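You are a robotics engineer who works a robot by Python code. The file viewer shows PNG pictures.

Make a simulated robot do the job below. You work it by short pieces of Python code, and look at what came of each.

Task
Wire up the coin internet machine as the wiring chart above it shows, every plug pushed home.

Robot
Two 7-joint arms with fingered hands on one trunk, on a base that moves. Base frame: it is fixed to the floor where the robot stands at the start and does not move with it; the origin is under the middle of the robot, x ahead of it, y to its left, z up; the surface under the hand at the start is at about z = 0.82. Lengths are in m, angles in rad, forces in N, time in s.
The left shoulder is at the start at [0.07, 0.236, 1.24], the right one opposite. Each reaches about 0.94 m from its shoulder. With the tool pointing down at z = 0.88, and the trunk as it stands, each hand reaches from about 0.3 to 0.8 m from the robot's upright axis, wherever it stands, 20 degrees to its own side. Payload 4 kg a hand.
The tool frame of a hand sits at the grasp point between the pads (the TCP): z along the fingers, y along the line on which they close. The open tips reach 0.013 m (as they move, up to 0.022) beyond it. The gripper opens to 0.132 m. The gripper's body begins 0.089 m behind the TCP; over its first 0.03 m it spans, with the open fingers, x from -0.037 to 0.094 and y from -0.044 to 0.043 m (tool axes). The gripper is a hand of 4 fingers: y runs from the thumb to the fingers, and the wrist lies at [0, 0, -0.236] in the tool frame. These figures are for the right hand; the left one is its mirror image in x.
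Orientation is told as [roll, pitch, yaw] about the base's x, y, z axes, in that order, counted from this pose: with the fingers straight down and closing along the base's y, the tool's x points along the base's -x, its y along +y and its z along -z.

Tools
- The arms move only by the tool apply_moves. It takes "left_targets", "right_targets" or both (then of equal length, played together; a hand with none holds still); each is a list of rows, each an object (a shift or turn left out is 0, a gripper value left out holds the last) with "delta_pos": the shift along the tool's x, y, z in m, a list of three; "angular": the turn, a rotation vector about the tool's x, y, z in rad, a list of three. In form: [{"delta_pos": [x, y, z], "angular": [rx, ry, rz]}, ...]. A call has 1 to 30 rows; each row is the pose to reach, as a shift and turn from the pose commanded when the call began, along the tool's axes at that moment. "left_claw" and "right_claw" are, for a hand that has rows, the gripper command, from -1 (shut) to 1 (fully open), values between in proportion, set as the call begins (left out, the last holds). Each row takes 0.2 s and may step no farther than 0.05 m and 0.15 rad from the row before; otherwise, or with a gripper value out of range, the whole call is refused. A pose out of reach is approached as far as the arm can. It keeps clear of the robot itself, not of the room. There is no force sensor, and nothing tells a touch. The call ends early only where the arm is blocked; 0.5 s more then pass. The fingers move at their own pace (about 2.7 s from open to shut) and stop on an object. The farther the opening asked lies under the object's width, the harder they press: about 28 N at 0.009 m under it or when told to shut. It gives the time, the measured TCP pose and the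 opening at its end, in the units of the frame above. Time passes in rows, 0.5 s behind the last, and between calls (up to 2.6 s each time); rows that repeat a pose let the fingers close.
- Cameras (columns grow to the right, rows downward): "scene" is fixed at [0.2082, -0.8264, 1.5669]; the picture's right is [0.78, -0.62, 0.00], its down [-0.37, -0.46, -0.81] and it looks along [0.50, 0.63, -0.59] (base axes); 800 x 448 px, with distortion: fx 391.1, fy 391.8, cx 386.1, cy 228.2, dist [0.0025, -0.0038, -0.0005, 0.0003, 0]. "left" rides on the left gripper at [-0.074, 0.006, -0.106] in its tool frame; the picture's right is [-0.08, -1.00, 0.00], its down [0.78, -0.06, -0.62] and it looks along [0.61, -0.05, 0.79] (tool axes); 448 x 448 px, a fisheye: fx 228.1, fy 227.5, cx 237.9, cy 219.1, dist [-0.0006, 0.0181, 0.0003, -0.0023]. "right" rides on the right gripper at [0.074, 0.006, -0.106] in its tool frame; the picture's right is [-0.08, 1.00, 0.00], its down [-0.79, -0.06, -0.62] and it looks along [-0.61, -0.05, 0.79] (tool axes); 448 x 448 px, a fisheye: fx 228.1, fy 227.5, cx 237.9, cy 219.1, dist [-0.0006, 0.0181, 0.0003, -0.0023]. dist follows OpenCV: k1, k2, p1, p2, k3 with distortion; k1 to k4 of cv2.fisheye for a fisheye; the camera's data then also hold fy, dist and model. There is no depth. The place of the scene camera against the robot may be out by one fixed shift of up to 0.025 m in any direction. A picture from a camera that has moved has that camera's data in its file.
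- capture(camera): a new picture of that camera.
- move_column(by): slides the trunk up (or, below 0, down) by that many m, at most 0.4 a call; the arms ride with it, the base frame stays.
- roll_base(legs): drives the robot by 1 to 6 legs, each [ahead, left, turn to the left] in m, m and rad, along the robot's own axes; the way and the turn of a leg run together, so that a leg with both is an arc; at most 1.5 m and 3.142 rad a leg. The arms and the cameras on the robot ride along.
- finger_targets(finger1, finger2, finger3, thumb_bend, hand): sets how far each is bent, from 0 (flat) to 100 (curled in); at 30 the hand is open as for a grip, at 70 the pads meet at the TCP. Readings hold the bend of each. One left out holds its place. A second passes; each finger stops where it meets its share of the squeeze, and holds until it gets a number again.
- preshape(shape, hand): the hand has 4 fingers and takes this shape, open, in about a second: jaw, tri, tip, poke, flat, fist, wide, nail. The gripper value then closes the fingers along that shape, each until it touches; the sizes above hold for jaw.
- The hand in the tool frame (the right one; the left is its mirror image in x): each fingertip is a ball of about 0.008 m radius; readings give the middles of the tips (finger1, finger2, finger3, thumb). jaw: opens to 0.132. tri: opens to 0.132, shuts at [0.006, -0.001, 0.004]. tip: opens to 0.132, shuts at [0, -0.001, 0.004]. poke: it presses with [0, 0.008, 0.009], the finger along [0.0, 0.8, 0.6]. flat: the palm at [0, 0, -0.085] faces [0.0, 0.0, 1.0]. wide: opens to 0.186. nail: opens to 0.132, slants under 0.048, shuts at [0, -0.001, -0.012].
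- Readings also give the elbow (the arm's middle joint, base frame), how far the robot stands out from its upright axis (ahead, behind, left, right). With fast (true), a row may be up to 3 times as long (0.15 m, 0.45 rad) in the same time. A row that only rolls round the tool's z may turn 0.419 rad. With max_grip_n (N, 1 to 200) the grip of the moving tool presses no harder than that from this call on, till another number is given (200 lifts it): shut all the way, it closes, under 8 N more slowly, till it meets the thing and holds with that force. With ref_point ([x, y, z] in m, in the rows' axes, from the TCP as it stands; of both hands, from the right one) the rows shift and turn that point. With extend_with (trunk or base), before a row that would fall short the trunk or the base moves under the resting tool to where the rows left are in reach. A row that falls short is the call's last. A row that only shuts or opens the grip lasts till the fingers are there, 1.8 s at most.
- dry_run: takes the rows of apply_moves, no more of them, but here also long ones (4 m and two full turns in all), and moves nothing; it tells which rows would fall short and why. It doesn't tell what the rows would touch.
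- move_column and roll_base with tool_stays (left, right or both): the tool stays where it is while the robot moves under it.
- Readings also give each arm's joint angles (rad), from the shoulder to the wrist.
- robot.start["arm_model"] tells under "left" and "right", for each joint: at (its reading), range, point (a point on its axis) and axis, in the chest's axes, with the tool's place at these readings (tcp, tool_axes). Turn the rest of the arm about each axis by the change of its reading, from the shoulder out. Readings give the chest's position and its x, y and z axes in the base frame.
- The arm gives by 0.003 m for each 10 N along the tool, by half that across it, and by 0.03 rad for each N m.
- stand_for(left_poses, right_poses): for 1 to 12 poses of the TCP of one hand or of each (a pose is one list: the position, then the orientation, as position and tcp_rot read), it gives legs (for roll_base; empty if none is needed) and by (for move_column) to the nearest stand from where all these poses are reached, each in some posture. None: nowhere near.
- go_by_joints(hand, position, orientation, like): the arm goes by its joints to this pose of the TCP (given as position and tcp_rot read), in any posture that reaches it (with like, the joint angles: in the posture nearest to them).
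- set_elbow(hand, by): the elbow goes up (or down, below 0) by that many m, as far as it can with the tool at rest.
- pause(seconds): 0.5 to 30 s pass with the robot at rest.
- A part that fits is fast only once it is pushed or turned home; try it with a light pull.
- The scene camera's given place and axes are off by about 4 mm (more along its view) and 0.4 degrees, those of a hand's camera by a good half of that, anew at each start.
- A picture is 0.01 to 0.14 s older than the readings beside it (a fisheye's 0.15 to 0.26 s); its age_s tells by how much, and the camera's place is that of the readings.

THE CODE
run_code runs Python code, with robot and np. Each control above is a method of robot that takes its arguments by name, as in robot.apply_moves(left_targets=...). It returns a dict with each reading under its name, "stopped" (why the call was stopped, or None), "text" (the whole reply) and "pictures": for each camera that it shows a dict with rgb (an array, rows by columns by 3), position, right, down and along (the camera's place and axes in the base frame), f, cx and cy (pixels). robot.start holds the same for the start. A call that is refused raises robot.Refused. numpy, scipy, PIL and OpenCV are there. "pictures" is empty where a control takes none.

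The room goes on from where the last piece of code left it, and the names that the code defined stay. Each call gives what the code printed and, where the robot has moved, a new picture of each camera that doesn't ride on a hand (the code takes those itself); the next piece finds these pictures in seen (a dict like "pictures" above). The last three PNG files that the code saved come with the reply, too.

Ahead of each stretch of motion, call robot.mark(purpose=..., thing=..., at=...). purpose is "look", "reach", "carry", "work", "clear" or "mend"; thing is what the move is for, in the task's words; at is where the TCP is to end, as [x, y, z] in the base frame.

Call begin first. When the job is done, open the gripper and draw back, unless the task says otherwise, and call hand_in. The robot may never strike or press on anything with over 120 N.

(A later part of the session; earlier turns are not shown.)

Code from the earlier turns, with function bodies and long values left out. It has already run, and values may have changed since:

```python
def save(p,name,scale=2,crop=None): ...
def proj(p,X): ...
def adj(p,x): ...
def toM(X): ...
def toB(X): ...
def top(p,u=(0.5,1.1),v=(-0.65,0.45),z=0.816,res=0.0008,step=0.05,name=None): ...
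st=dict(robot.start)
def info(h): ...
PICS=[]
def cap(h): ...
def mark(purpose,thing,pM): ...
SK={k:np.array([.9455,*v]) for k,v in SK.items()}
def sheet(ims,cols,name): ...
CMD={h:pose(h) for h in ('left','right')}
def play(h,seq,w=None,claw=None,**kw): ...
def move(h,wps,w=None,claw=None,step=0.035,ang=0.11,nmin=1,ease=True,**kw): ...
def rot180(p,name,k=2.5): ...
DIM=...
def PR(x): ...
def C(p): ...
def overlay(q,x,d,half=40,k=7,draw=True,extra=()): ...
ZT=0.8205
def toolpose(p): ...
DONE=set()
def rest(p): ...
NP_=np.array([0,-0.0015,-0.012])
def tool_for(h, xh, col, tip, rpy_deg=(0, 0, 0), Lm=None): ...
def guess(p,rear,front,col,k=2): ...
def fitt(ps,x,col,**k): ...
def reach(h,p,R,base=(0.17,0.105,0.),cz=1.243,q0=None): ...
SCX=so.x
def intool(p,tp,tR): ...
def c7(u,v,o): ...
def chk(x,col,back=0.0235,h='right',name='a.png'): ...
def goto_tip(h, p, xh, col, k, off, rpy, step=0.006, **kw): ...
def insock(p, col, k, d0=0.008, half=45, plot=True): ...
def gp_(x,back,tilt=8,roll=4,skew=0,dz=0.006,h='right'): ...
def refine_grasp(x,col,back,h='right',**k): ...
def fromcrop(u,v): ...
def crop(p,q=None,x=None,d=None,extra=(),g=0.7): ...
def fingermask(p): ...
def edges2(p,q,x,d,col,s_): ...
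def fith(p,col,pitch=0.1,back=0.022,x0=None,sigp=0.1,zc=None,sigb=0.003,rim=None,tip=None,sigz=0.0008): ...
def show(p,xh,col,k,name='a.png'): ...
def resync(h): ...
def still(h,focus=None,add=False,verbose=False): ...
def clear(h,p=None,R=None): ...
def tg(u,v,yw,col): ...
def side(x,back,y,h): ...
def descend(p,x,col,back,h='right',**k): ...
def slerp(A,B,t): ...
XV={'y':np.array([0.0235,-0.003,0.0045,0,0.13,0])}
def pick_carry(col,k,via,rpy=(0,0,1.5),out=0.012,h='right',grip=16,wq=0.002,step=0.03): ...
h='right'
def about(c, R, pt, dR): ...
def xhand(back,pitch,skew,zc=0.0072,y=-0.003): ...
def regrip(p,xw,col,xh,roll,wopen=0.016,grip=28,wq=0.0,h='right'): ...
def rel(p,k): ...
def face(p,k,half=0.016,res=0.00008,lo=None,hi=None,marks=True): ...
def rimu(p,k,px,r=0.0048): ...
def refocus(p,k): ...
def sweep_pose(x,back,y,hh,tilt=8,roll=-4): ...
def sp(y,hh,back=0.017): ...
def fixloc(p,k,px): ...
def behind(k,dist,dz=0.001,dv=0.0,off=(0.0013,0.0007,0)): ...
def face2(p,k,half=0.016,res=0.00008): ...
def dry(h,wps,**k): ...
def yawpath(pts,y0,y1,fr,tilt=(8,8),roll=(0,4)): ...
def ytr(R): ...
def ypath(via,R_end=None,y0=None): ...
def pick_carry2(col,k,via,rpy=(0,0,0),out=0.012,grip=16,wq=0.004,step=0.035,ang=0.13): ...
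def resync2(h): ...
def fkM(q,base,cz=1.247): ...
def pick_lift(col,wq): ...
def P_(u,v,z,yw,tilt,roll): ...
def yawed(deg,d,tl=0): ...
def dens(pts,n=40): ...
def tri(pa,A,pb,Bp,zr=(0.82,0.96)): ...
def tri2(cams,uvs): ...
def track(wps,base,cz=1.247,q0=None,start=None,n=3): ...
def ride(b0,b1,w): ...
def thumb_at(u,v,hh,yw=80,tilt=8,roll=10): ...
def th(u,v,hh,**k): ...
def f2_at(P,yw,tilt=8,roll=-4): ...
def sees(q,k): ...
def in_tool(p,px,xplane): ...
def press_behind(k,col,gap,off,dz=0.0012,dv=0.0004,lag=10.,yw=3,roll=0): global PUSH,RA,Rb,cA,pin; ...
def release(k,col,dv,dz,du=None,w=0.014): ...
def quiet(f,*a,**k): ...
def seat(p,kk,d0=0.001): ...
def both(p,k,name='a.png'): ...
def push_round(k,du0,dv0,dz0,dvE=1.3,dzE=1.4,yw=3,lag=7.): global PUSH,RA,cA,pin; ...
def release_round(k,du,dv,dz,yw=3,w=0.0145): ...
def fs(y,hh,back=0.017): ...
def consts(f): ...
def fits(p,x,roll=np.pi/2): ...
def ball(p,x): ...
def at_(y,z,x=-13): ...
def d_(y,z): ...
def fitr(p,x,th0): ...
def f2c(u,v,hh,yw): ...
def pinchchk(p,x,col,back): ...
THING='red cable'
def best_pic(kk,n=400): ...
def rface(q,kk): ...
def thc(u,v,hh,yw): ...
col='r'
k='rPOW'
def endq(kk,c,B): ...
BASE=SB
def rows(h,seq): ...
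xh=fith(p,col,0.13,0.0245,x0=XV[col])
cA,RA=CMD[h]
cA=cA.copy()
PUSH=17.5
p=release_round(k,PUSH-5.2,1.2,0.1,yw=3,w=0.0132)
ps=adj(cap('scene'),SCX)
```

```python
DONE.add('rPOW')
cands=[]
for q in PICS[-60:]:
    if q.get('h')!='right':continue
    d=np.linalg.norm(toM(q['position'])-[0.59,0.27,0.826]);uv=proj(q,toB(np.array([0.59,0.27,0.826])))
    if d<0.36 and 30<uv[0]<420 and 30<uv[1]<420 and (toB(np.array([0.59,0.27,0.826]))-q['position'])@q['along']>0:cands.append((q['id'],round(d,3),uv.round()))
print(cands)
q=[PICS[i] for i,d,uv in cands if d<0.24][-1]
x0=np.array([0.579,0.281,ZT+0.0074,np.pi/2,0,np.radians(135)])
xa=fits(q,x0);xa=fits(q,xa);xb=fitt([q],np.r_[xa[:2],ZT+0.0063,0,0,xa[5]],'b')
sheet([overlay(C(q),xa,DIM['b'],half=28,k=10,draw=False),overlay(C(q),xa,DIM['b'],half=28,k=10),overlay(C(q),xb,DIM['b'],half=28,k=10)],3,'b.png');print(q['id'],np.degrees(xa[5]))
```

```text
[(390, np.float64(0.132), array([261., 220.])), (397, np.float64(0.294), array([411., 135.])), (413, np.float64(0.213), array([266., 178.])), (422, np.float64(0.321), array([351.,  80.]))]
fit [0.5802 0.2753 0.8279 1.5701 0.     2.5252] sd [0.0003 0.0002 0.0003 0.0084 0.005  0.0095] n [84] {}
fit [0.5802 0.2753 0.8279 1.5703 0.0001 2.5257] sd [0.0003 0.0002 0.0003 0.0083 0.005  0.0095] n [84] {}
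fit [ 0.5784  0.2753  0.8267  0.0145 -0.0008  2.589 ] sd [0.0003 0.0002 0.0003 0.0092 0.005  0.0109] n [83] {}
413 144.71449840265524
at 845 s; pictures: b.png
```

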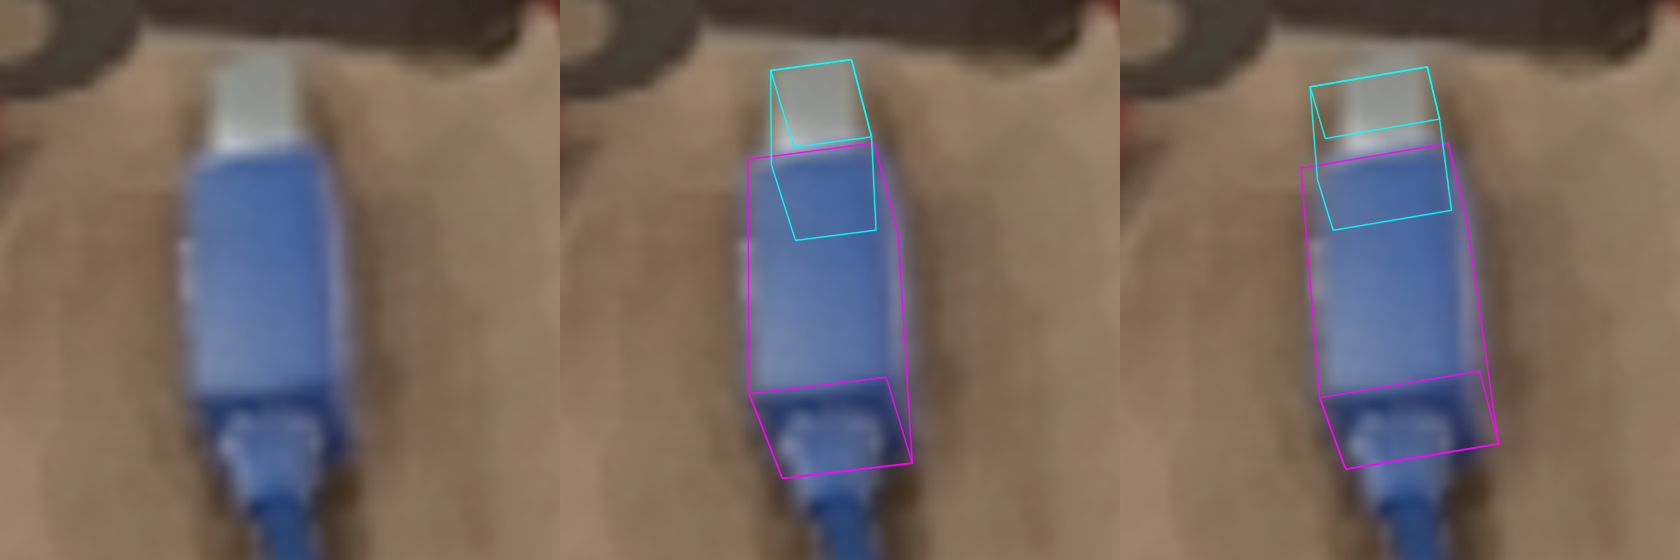

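```python
THING='blue cable';col='b';k='mNET';xs=xa.copy()
g,Rg=gp_(xs,0.018,roll=4,skew=0,dz=0.0075);c0,Rr=CMD[h]
W=[P_(0.83,0.225,1.03,20,8,3),P_(0.70,0.275,0.98,80,8,4),P_(0.61,0.27,0.885,135,8,4),(g+[0,0,0.028],Rg)]
r=track(W+[(g,Rg),P_(0.56,0.33,0.82,150,8,4)],BASE,start=CMD[h]);print(r);assert r[0]<0.002
mark('reach',THING,g)
move(h,[(c0+[-0.012,0,0.018],Rr)],step=0.012,ease=False)
move(h,W,step=0.035,ang=0.14,w=0.022);info(h)
p=still(h);xs=fits(p,xs);xs=fits(p,xs);rot180(p,'a.png',2);save(overlay(C(p),xs,DIM['b']),'b.png',1)
top(C(p),u=(0.48,0.72),v=(0.12,0.39),z=0.8245,res=0.0004,step=0.02,name='c.png')
g,Rg=gp_(xs,0.018,roll=4,skew=0,dz=0.0075);print(np.degrees(xs[5]),[(g+Rg@t).round(3) for t in list(np.array(st['right_fingertips']))+[np.array([0,0.038,-0.012])]])
```

```text
(0, np.float64(0.15), np.float64(0.76), array([ 1.56,  0.4 , -1.95,  1.92, -1.15,  0.01, -0.7 ]))
right t 850.2 M [0.5928 0.2646 0.8434] rpy [ 0.073  -0.141   2.5192] w 0.0206 bend [2.0, 69.0, 1.0, 52.0] q [ 1.83  0.55 -2.22  2.1  -0.95  0.09 -0.64] elb [0.6814 0.0159 1.3052]
fit [0.5821 0.2734 0.8281 1.5716 0.0019 2.5256] sd [0.0003 0.0002 0.0003 0.0085 0.005  0.0064] n [121] {}
fit [0.5821 0.2734 0.8281 1.5716 0.0019 2.5257] sd [0.0003 0.0002 0.0003 0.0085 0.005  0.0064] n [121] {}
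144.71436782799955 [array([0.556, 0.165, 0.833]), array([0.585, 0.246, 0.829]), array([0.518, 0.191, 0.839]), array([0.608, 0.279, 0.828]), array([0.574, 0.231, 0.831])]
at 851 s; pictures: scene, a.png, b.png, c.png
```

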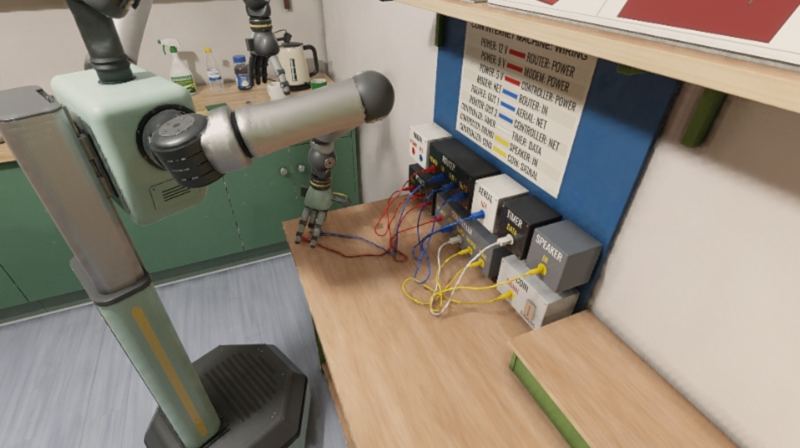

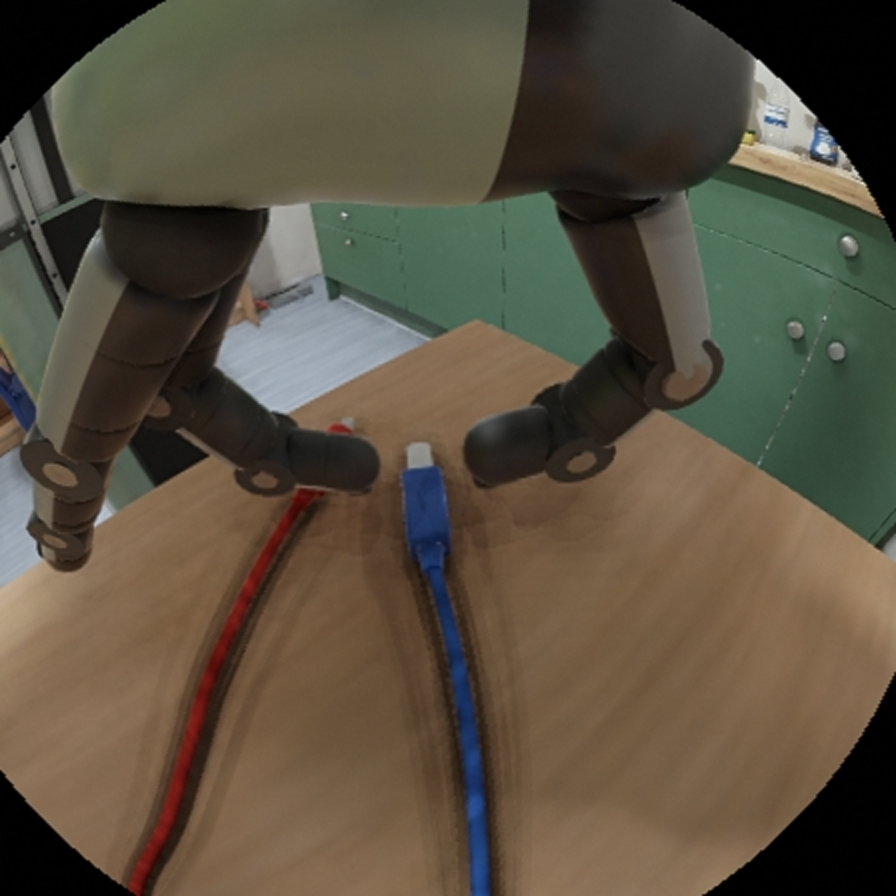

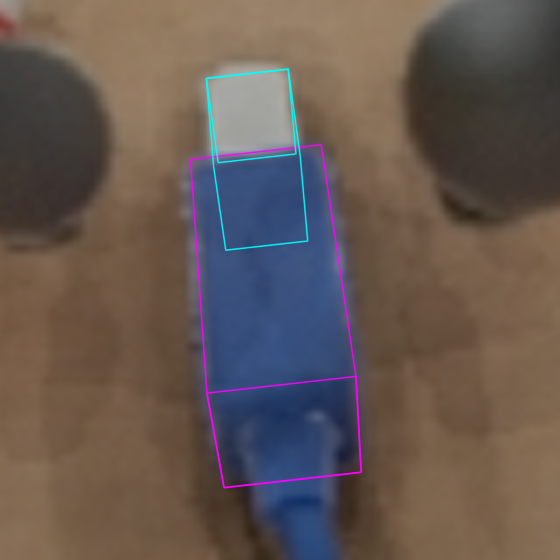

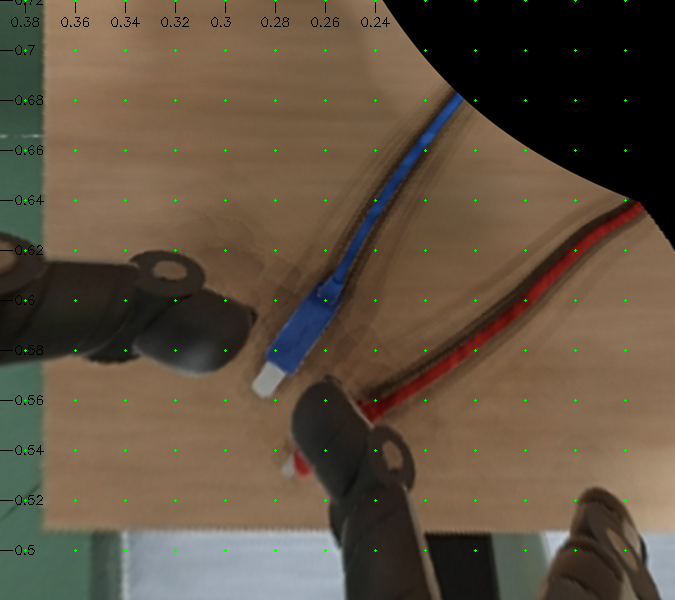

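```python
off=toolpose(p)[0]-CMD[h][0];print(off*1000)
g,Rg=gp_(xs,0.021,roll=4.5,skew=0,dz=0.0085);g[:2]-=off[:2]
move(h,[(g+[0,0,0.012],Rg),(g,Rg)],step=0.008)
play(h,[CMD[h]],w=0.004,max_grip_n=5);print('shut',st['right_grip_width'])
e=P_(0.556,0.32,g[2]+0.018,152,8,4.5)
mark('mend',THING,e[0])
move(h,[(g+[0,0,0.016],Rg)],step=0.008,ease=False);print('lifted',st['right_grip_width'])
move(h,[e],step=0.015)
p=still(h);info(h);rot180(p,'a.png',2)
ps=adj(cap('scene'),SCX);save(ps['rgb'][150:330,260:480].copy(),'b.png',5)
pl=cap('left');top(pl,u=(0.48,1.0),v=(-0.1,0.42),z=ZT+0.003,res=0.0007,name='c.png')
```

```text
[ 0.5584  0.5544 -0.1299]
shut 0.0113
lifted 0.0092
right t 857.2 M [0.5589 0.3201 0.8346] rpy [ 0.081  -0.144   2.6422] w 0.0091 bend [15.0, 73.0, 14.0, 56.0] q [ 1.74  0.37 -2.12  2.02 -1.    0.09 -0.64] elb [0.6816 0.0838 1.2868]
at 857 s; pictures: scene, a.png, b.png, c.png
```

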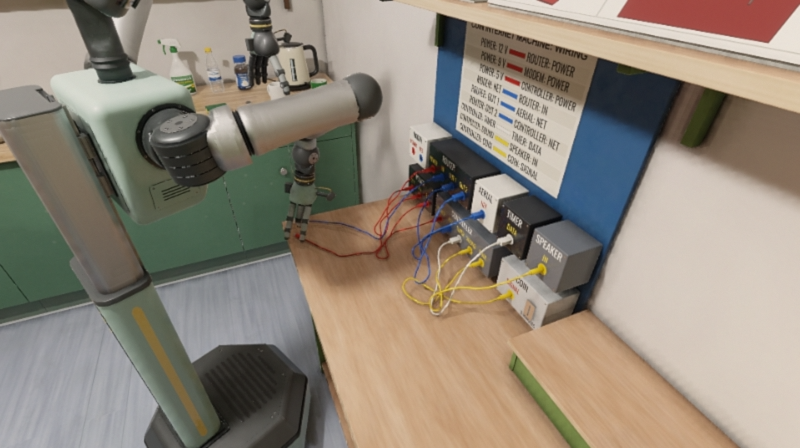

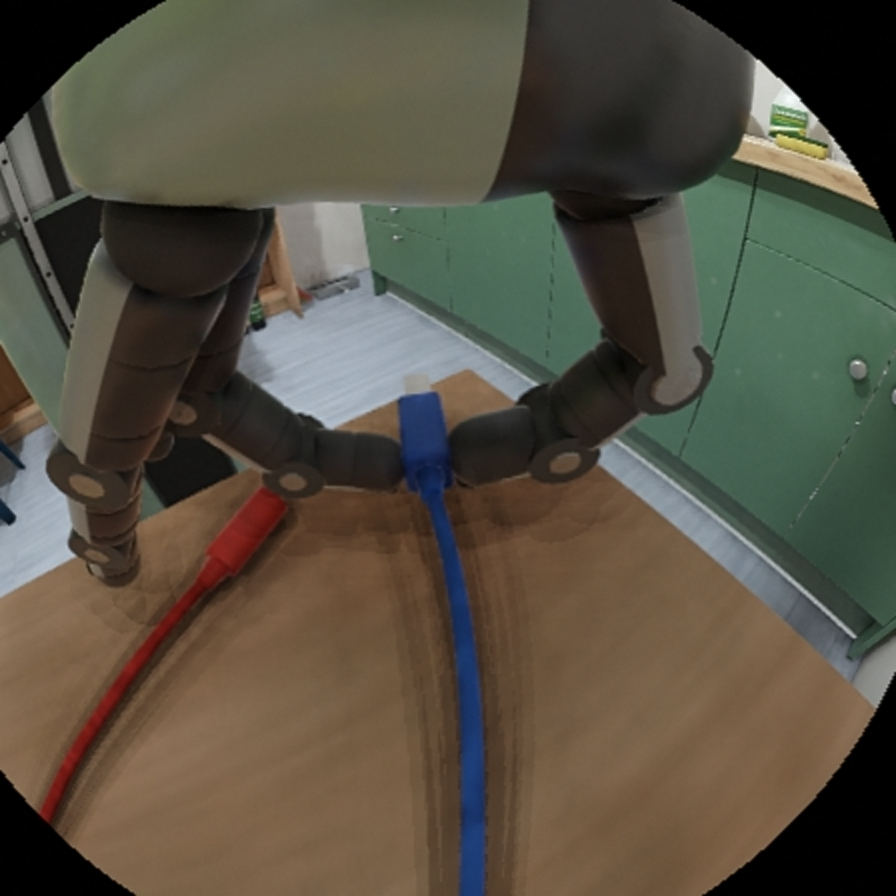

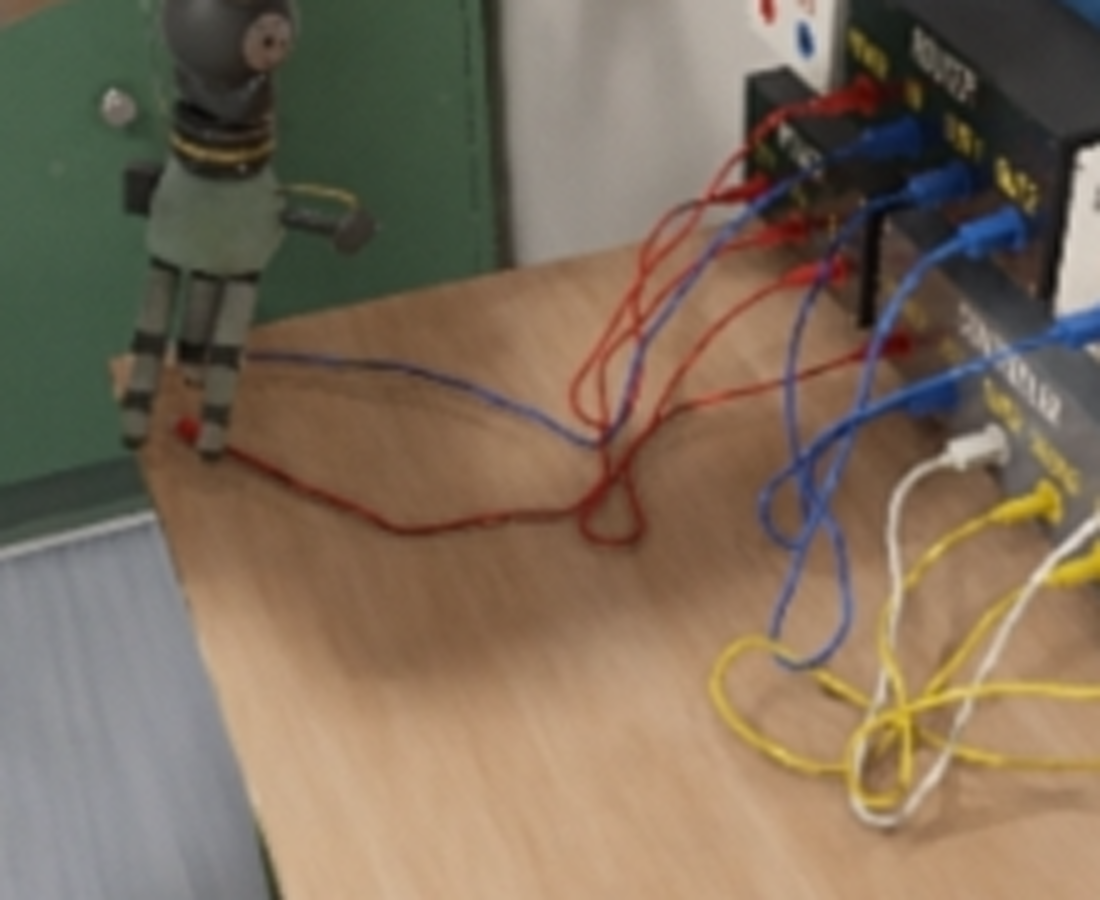

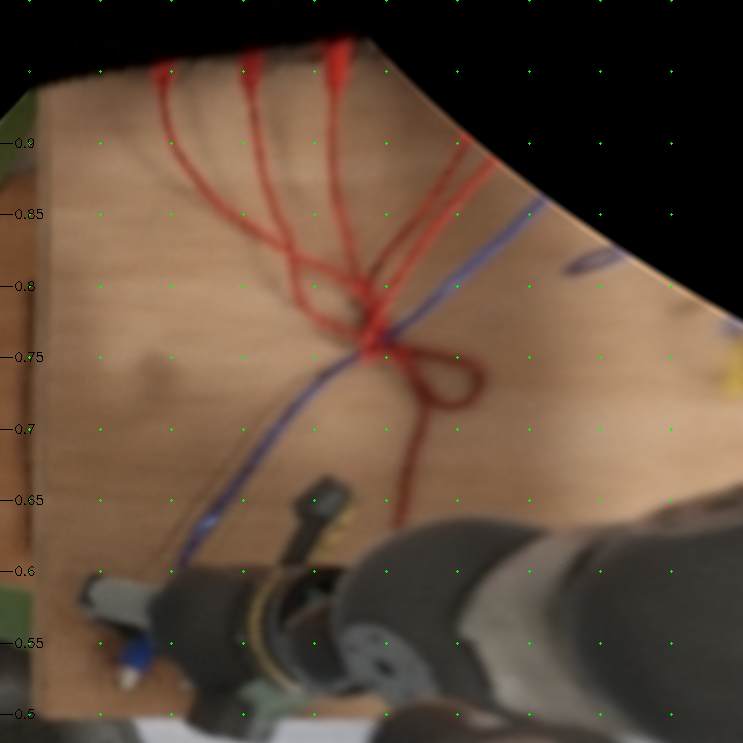

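```python
xr=fitt([p],guess(p,(222,560),(275,500),'r'),'r');xr=fitt([p],xr,'r');print(np.degrees(xr[5]))
tp,tR=toolpose(p)
for nm,t in [('pinch',NP_),('DIP',[0,0.033,-0.012]),('DIP open',[0,0.04,-0.012]),('f1',st['right_fingertips'][0]),('f3',st['right_fingertips'][2]),('f1open',[0.0225,0.102,-0.0116]),('f3open',[-0.023,0.103,-0.0117])]:
    q_=tp+tR@np.array(t);print(nm,q_.round(3),'in red plug axes',(PR(xr).T@(q_-xr[:3])*1000).round(0))
top(C(p),u=(0.48,0.72),v=(0.12,0.39),z=0.8205,res=0.0004,step=0.02,name='c.png')
```

```text
fit [0.5296 0.2819 0.8264 0.     0.     2.1185] sd [0.0003 0.0001 0.0003 0.0001 0.005  0.0091] n [113] {}
fit [0.5296 0.2819 0.8264 0.     0.0001 2.1187] sd [0.0003 0.0001 0.0003 0.0001 0.005  0.0091] n [113] {}
121.39433882904426
pinch [0.56  0.322 0.847] in red plug axes [ 18. -47.  20.]
DIP [0.544 0.292 0.849] in red plug axes [  1. -18.  23.]
DIP open [0.541 0.285 0.85 ] in red plug axes [ -3. -12.  23.]
f1 [0.537 0.229 0.843] in red plug axes [-48.  21.  16.]
f3 [0.497 0.253 0.848] in red plug axes [-7. 43. 22.]
f1open [0.531 0.22  0.851] in red plug axes [-54.  31.  25.]
f3open [0.492 0.241 0.858] in red plug axes [-15.  54.  32.]
at 857 s; pictures: c.png
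```

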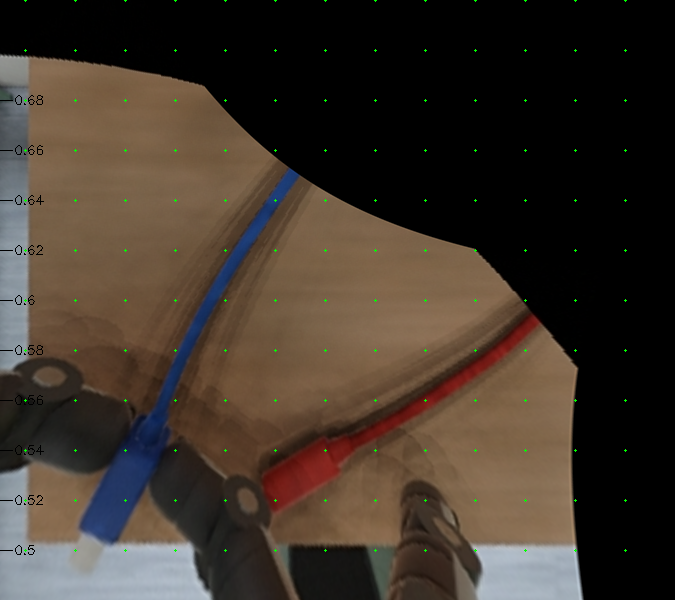

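```python
c0,Rr=CMD[h];g=c0+[0.004,0.005,-0.0175]
mark('mend',THING,g+[0,0,0.02])
move(h,[(g+[0,0,0.008],Rr),(g,Rr)],step=0.007)
play(h,[CMD[h]],w=0.021)
move(h,[(g+[0,0,0.02],Rr)],step=0.008)
p=still(h);info(h);rot180(p,'a.png',2)
pl=cap('left');top(pl,u=(0.48,1.0),v=(-0.1,0.42),z=ZT+0.003,res=0.0007,name='c.png')
```

```text
right t 862.0 M [0.5603 0.3241 0.8382] rpy [ 0.082  -0.145   2.6422] w 0.0206 bend [1.0, 69.0, 2.0, 53.0] q [ 1.75  0.36 -2.13  2.   -0.99  0.11 -0.64] elb [0.6822 0.0877 1.2901]
at 862 s; pictures: scene, a.png, c.png
```

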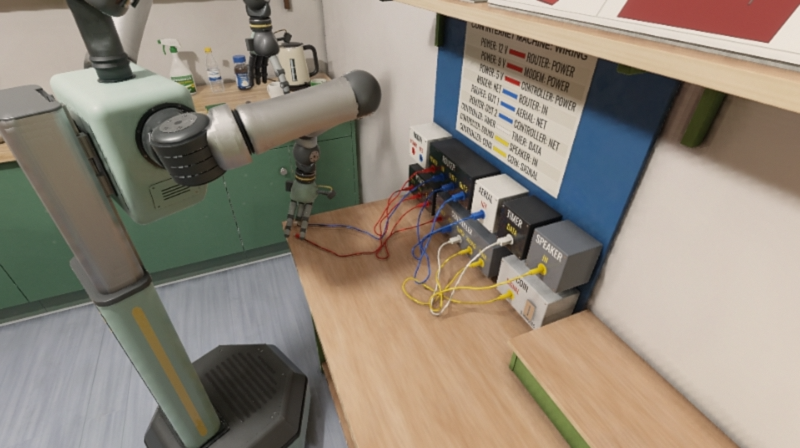

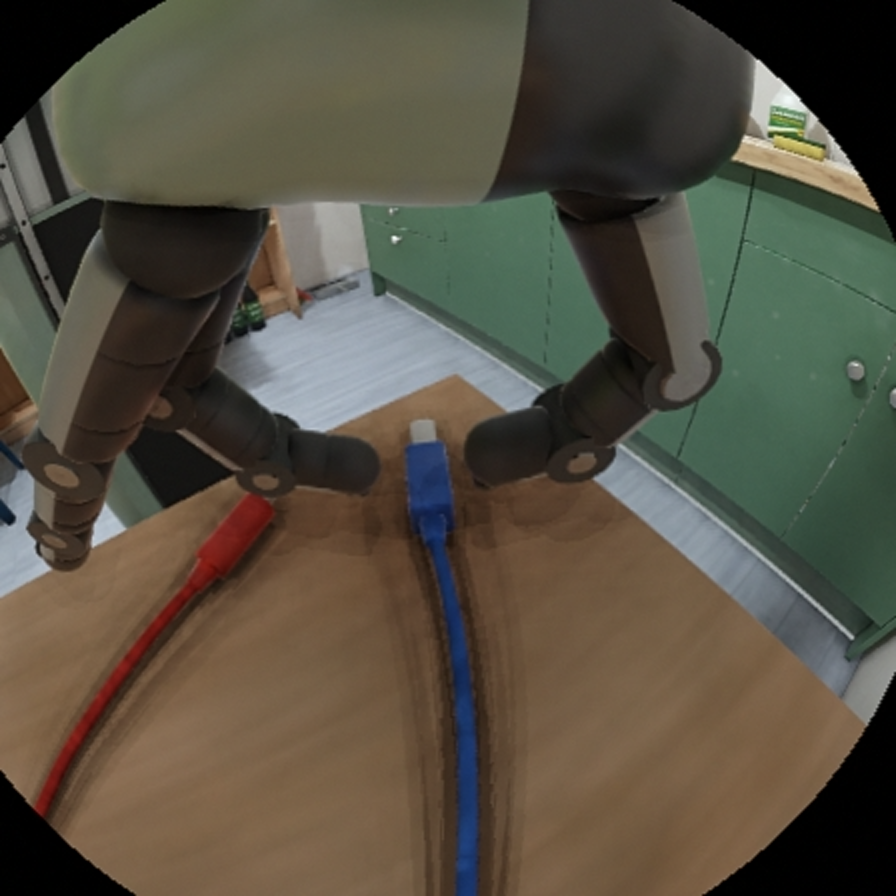

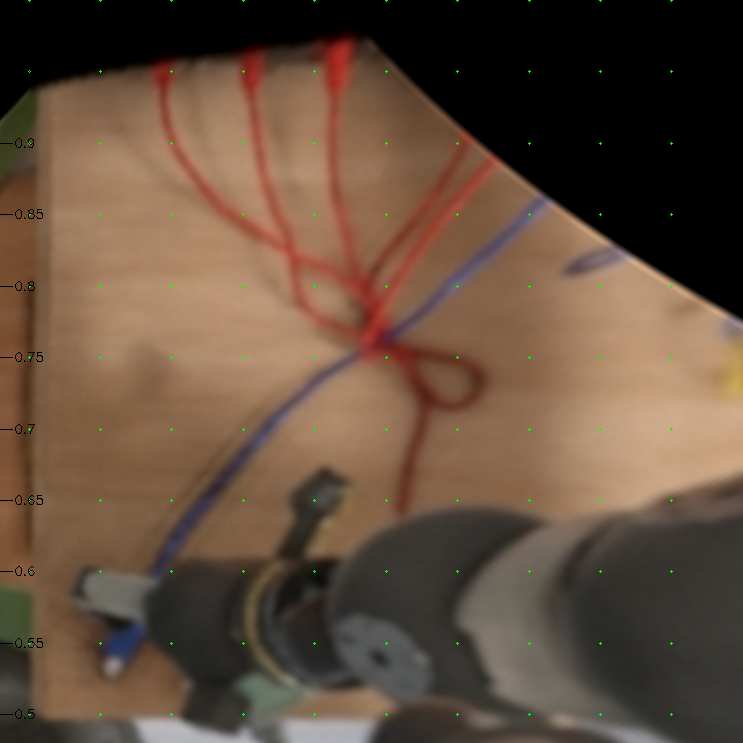

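```python
THING='red cable';col='r';k='mPOW'
x=fitt([p],xr,'r');x=fitt([p],x,'r');print(np.degrees(x[5]))
g,Rg=gp_(x,0.025,roll=3,skew=3,dz=0.0066)
W=[((CMD[h][0]+g)/2+[0,0,0.014],slerp(CMD[h][1],Rg,0.5)),(g+[0,0,0.02],Rg)]
r=track(W+[(g,Rg)],BASE,start=CMD[h]);print(r);assert r[0]<0.002
mark('reach',THING,g);move(h,W,step=0.02,ang=0.12)
p=still(h);x2=fitt([p],x,'r');rot180(p,'a.png',2);save(overlay(C(p),x2,DIM['r']),'b.png',1)
```

```text
fit [0.5283 0.2814 0.8266 0.     0.001  2.1199] sd [0.0003 0.0001 0.0003 0.0001 0.005  0.0099] n [111] {}
fit [0.5283 0.2814 0.8266 0.     0.0011 2.1199] sd [0.0003 0.0001 0.0003 0.0001 0.005  0.0099] n [111] {}
121.46148384829448
(0, np.float64(0.29), np.float64(0.66), array([ 1.47,  0.66, -1.91,  2.18, -1.16, -0.2 , -0.28]))
fit [ 0.5282  0.2801  0.8264 -0.      0.0013  2.1213] sd [0.0002 0.0003 0.0003 0.0001 0.0049 0.0059] n [103] {}
at 864 s; pictures: scene, a.png, b.png
```

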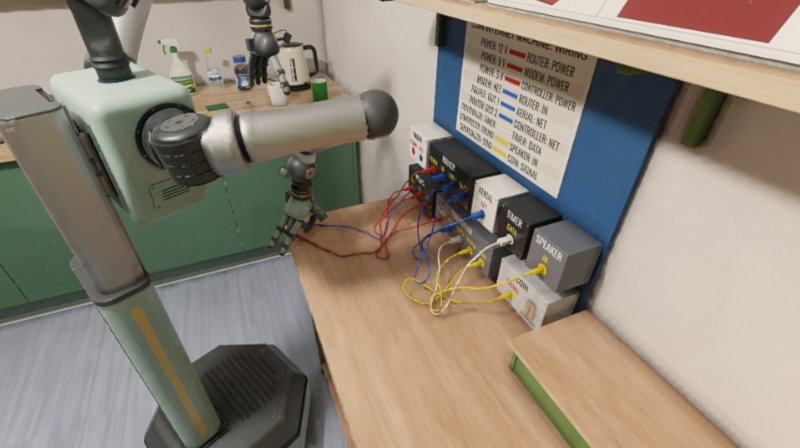

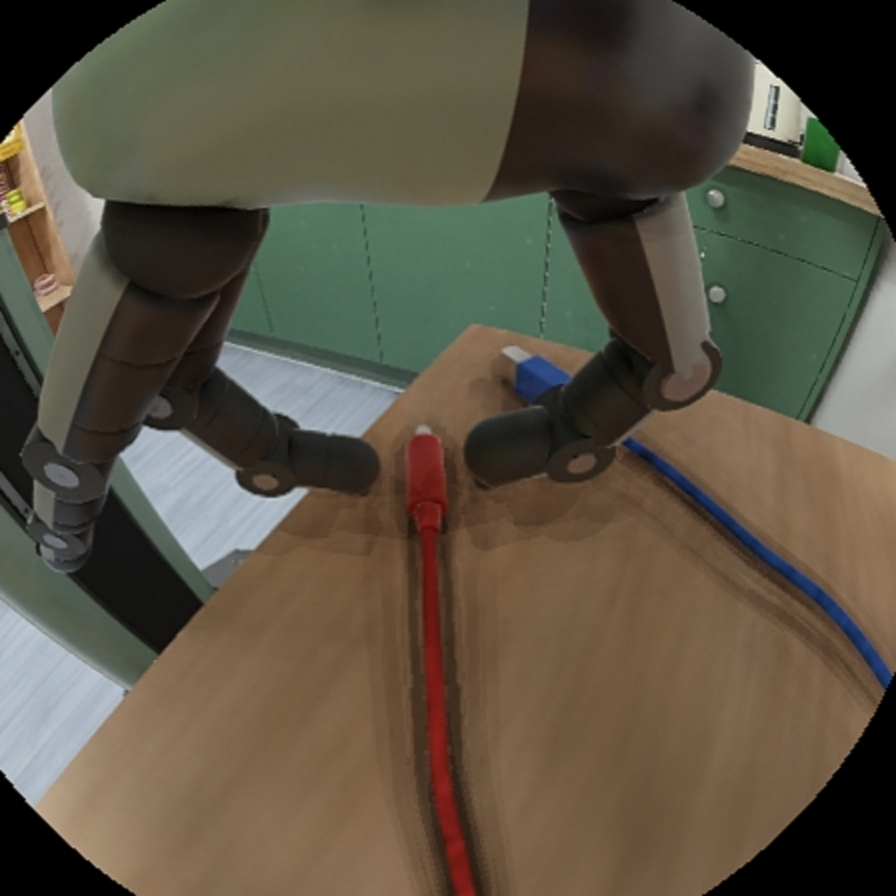

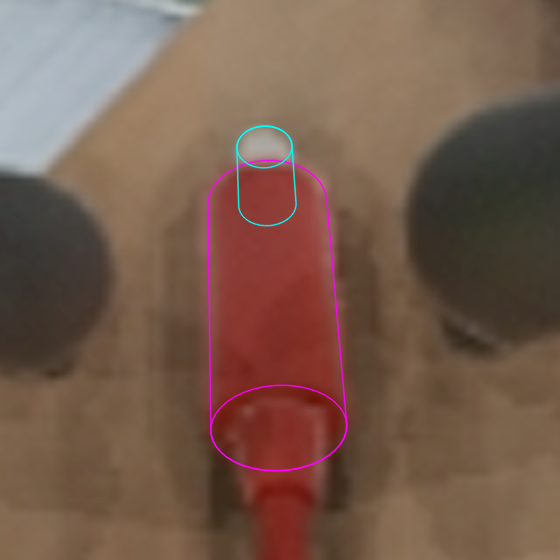

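```python
p,x=descend(p,x2,'r',0.0246,roll=3,skew=3,dz=0.0066);info(h)
pt,Rt=tool_for(h,XV[col],col,SK[k]-[0.012,0,0],(0,0,2));pt=pt-[0.001,0.0005,0]
via=[(0.555,0.262,0.86,120),(0.665,0.315,0.95,80),(0.775,0.345,1.005,28),(0.84,0.337,1.012,8)]
r=track(ypath(via,Rt)+[(pt,Rt),(pt+[0.03,0,0],Rt)],BASE,start=CMD[h]);print(r)
dry(h,[(CMD[h][0]+[0,0,0.016],None)]+ypath(via,Rt)+[(pt,Rt),(pt+[0.032,0,0],Rt)])
```

```text
fit [ 0.5282  0.2801  0.8264 -0.      0.0014  2.1212] sd [0.0002 0.0003 0.0003 0.0001 0.0049 0.0059] n [103] {}
tool-cmd mm [ 0.3 -1.4  0.4]
fit [0.5293 0.2796 0.8261 0.     0.0031 2.1187] sd [0.0002 0.0003 0.0002 0.0001 0.0048 0.0051] n [112] {}
tool-cmd mm [ 1.6 -0.   1.9] tips h [0.0105, 0.0086, 0.0142, 0.009] pinch-plug (plug axes) mm [ 1.5 -1.2  2.8]
right t 865.6 M [0.5383 0.2593 0.8172] rpy [ 0.049  -0.137   2.1642] w 0.0211 bend [1.0, 69.0, 2.0, 53.0] q [ 1.69  0.58 -2.17  2.24 -0.95 -0.17 -0.2 ] elb [0.6844 0.0114 1.2656]
(0, np.float64(0.15), np.float64(0.68), array([ 1.82,  0.14, -2.17,  0.68, -1.32,  0.49,  0.91]))
27 every row is in reach
right fingertips at the last pose, as now bent (base frame): [[0.982, 0.172, 1.008], [0.987, 0.086, 1.01], [1.026, 0.162, 1.012], [0.979, 0.049, 1.013]]
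at 866 s; pictures: scene, a.png
```

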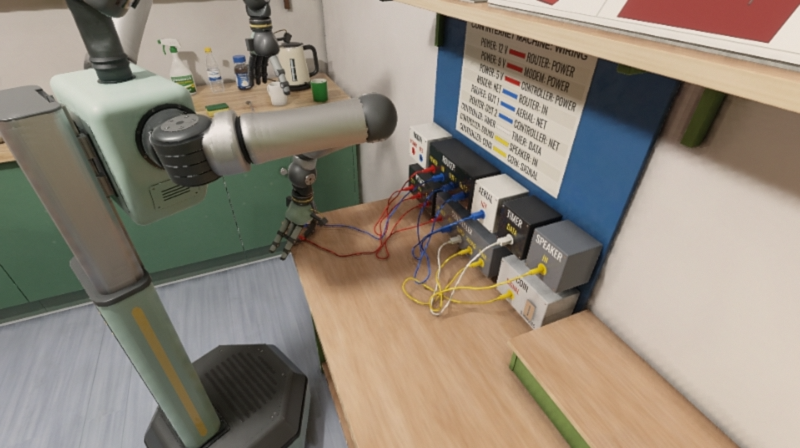

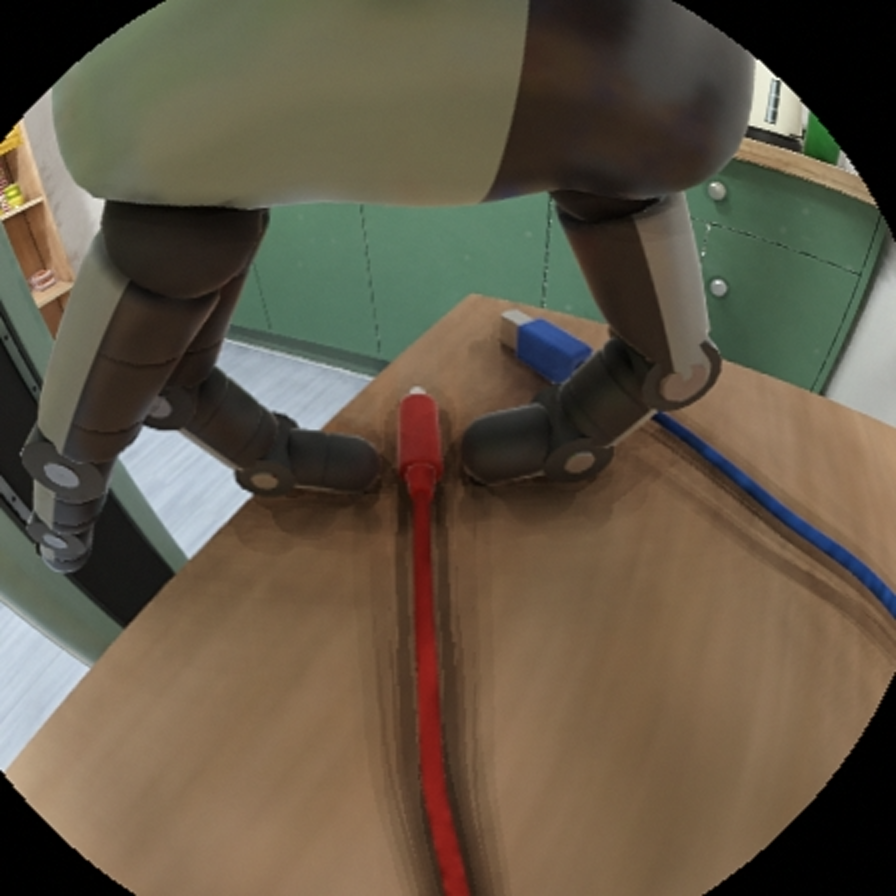

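```python
c0,Rr=CMD[h];play(h,[(c0+PR(x)@[-0.0024,0.0008,0.0003],Rr)])
play(h,[CMD[h]],w=0.002,max_grip_n=5);print('shut',st['right_grip_width'])
mark('carry',THING,pt)
g=CMD[h][0].copy();move(h,[(g+[0,0,0.02],None)],step=0.008,ease=False);print('lifted',st['right_grip_width'])
p=cap(h);rot180(p,'a.png',1.5)
if st['right_grip_width']>0.004:
    W=ypath(via,Rt)
    move(h,W[:3],step=0.035,ang=0.13,w=0.002,max_grip_n=14);info(h)
    p=cap(h);rot180(p,'b.png',1.5)
    ps=adj(cap('scene'),SCX);save(ps['rgb'][150:330,260:480].copy(),'c.png',5)
```

```text
shut 0.0091
lifted 0.0071
right t 872.3 M [0.7755 0.3456 1.0064] rpy [ 0.017  -0.133   0.4892] w 0.0054 bend [26.0, 74.0, 26.0, 90.0] q [ 2.    0.46 -1.98  1.64 -1.25  0.25  1.1 ] elb [0.665  0.0482 1.3644]
at 872 s; pictures: scene, a.png, b.png, c.png
```

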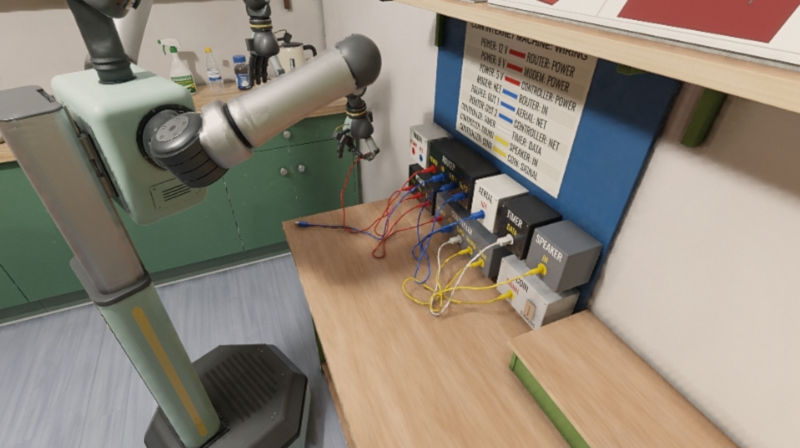

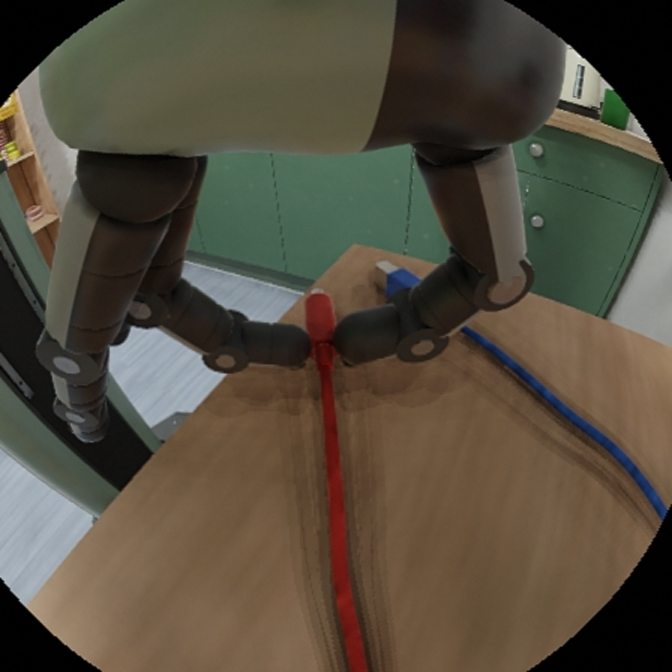

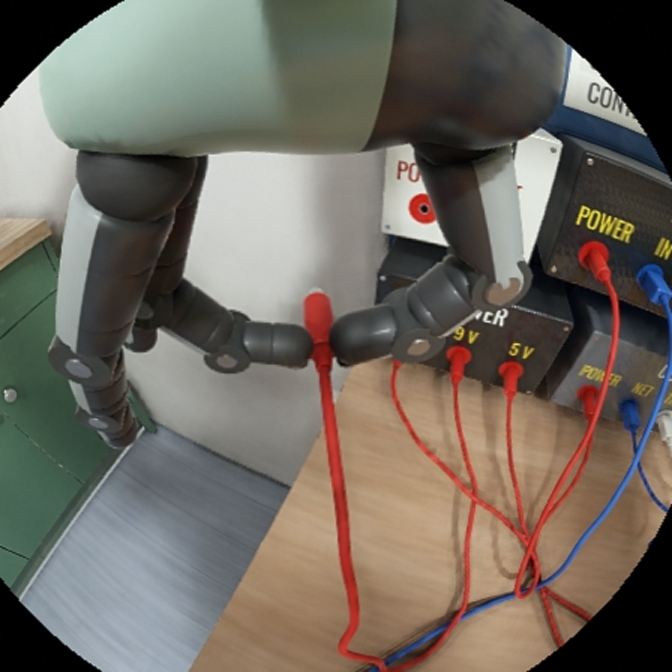

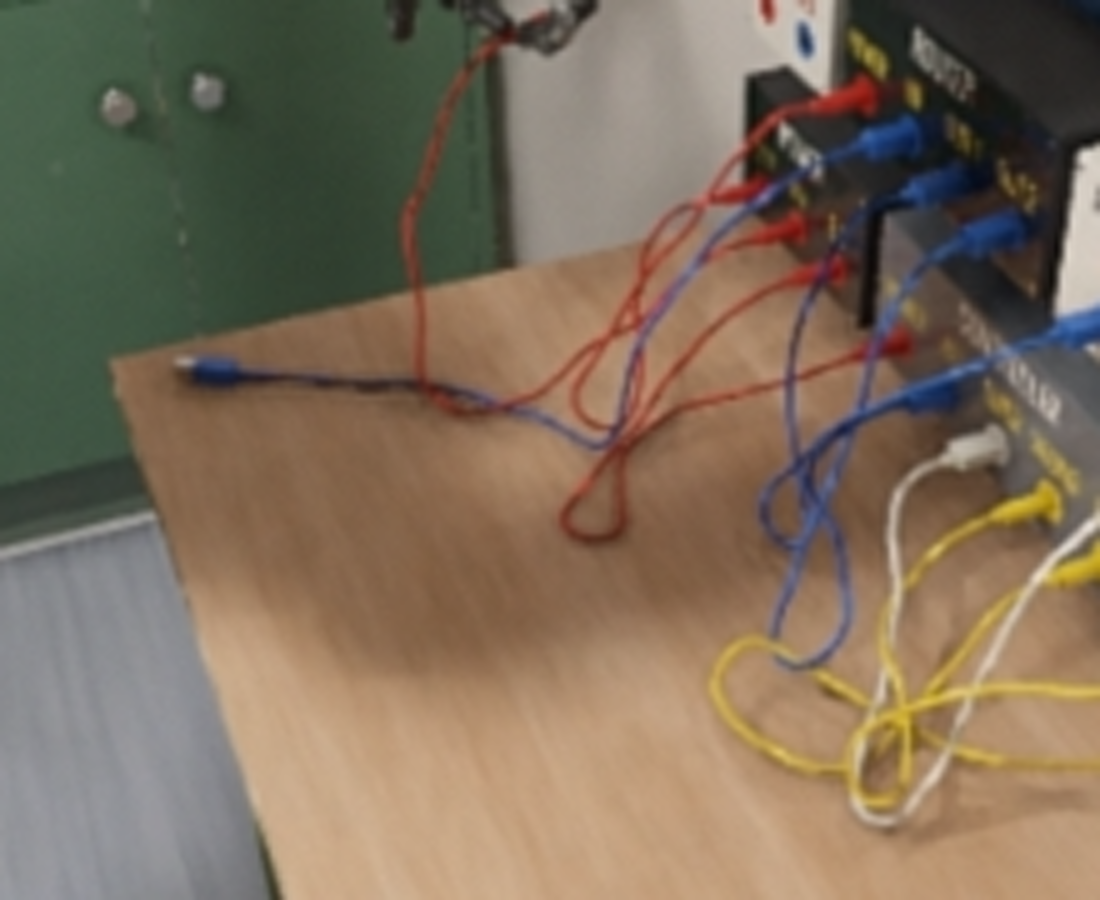

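```python
move(h,W[3:]+[(pt,Rt)],step=0.03,ang=0.13);info(h)
p=still(h,k,add=True,verbose=True);rot180(p,'b.png',2)
xh=fith(p,col,0.13,0.0245,x0=XV[col]);show(p,xh,col,k)
```

```text
right t 874.0 M [0.8983 0.3327 0.9995] rpy [-0.008  -0.13    0.0752] w 0.0054 bend [26.0, 74.0, 26.0, 90.0] q [ 1.93  0.26 -2.15  1.05 -1.26  0.41  1.13] elb [0.6658 0.1166 1.3476]
rings [('mPOW', 62, 0.0121)] n [ 0.0005  0.0011  0.0004  0.0004 -0.0008  0.001 ]
in hand [ 0.0258 -0.0034  0.0036] deg [ 0.   9.  -0.8] sd deg [0.  1.2 0.9] back 0.0261 z at pinch 0.0077 (0.0080) n 47
tip-socket mm [-9.8  2.4 -0.9] plug deg [-0.3  1.4  3.5] tool-cmd mm [1.1 2.7 0.4]
at 875 s; pictures: scene, b.png, a.png
```

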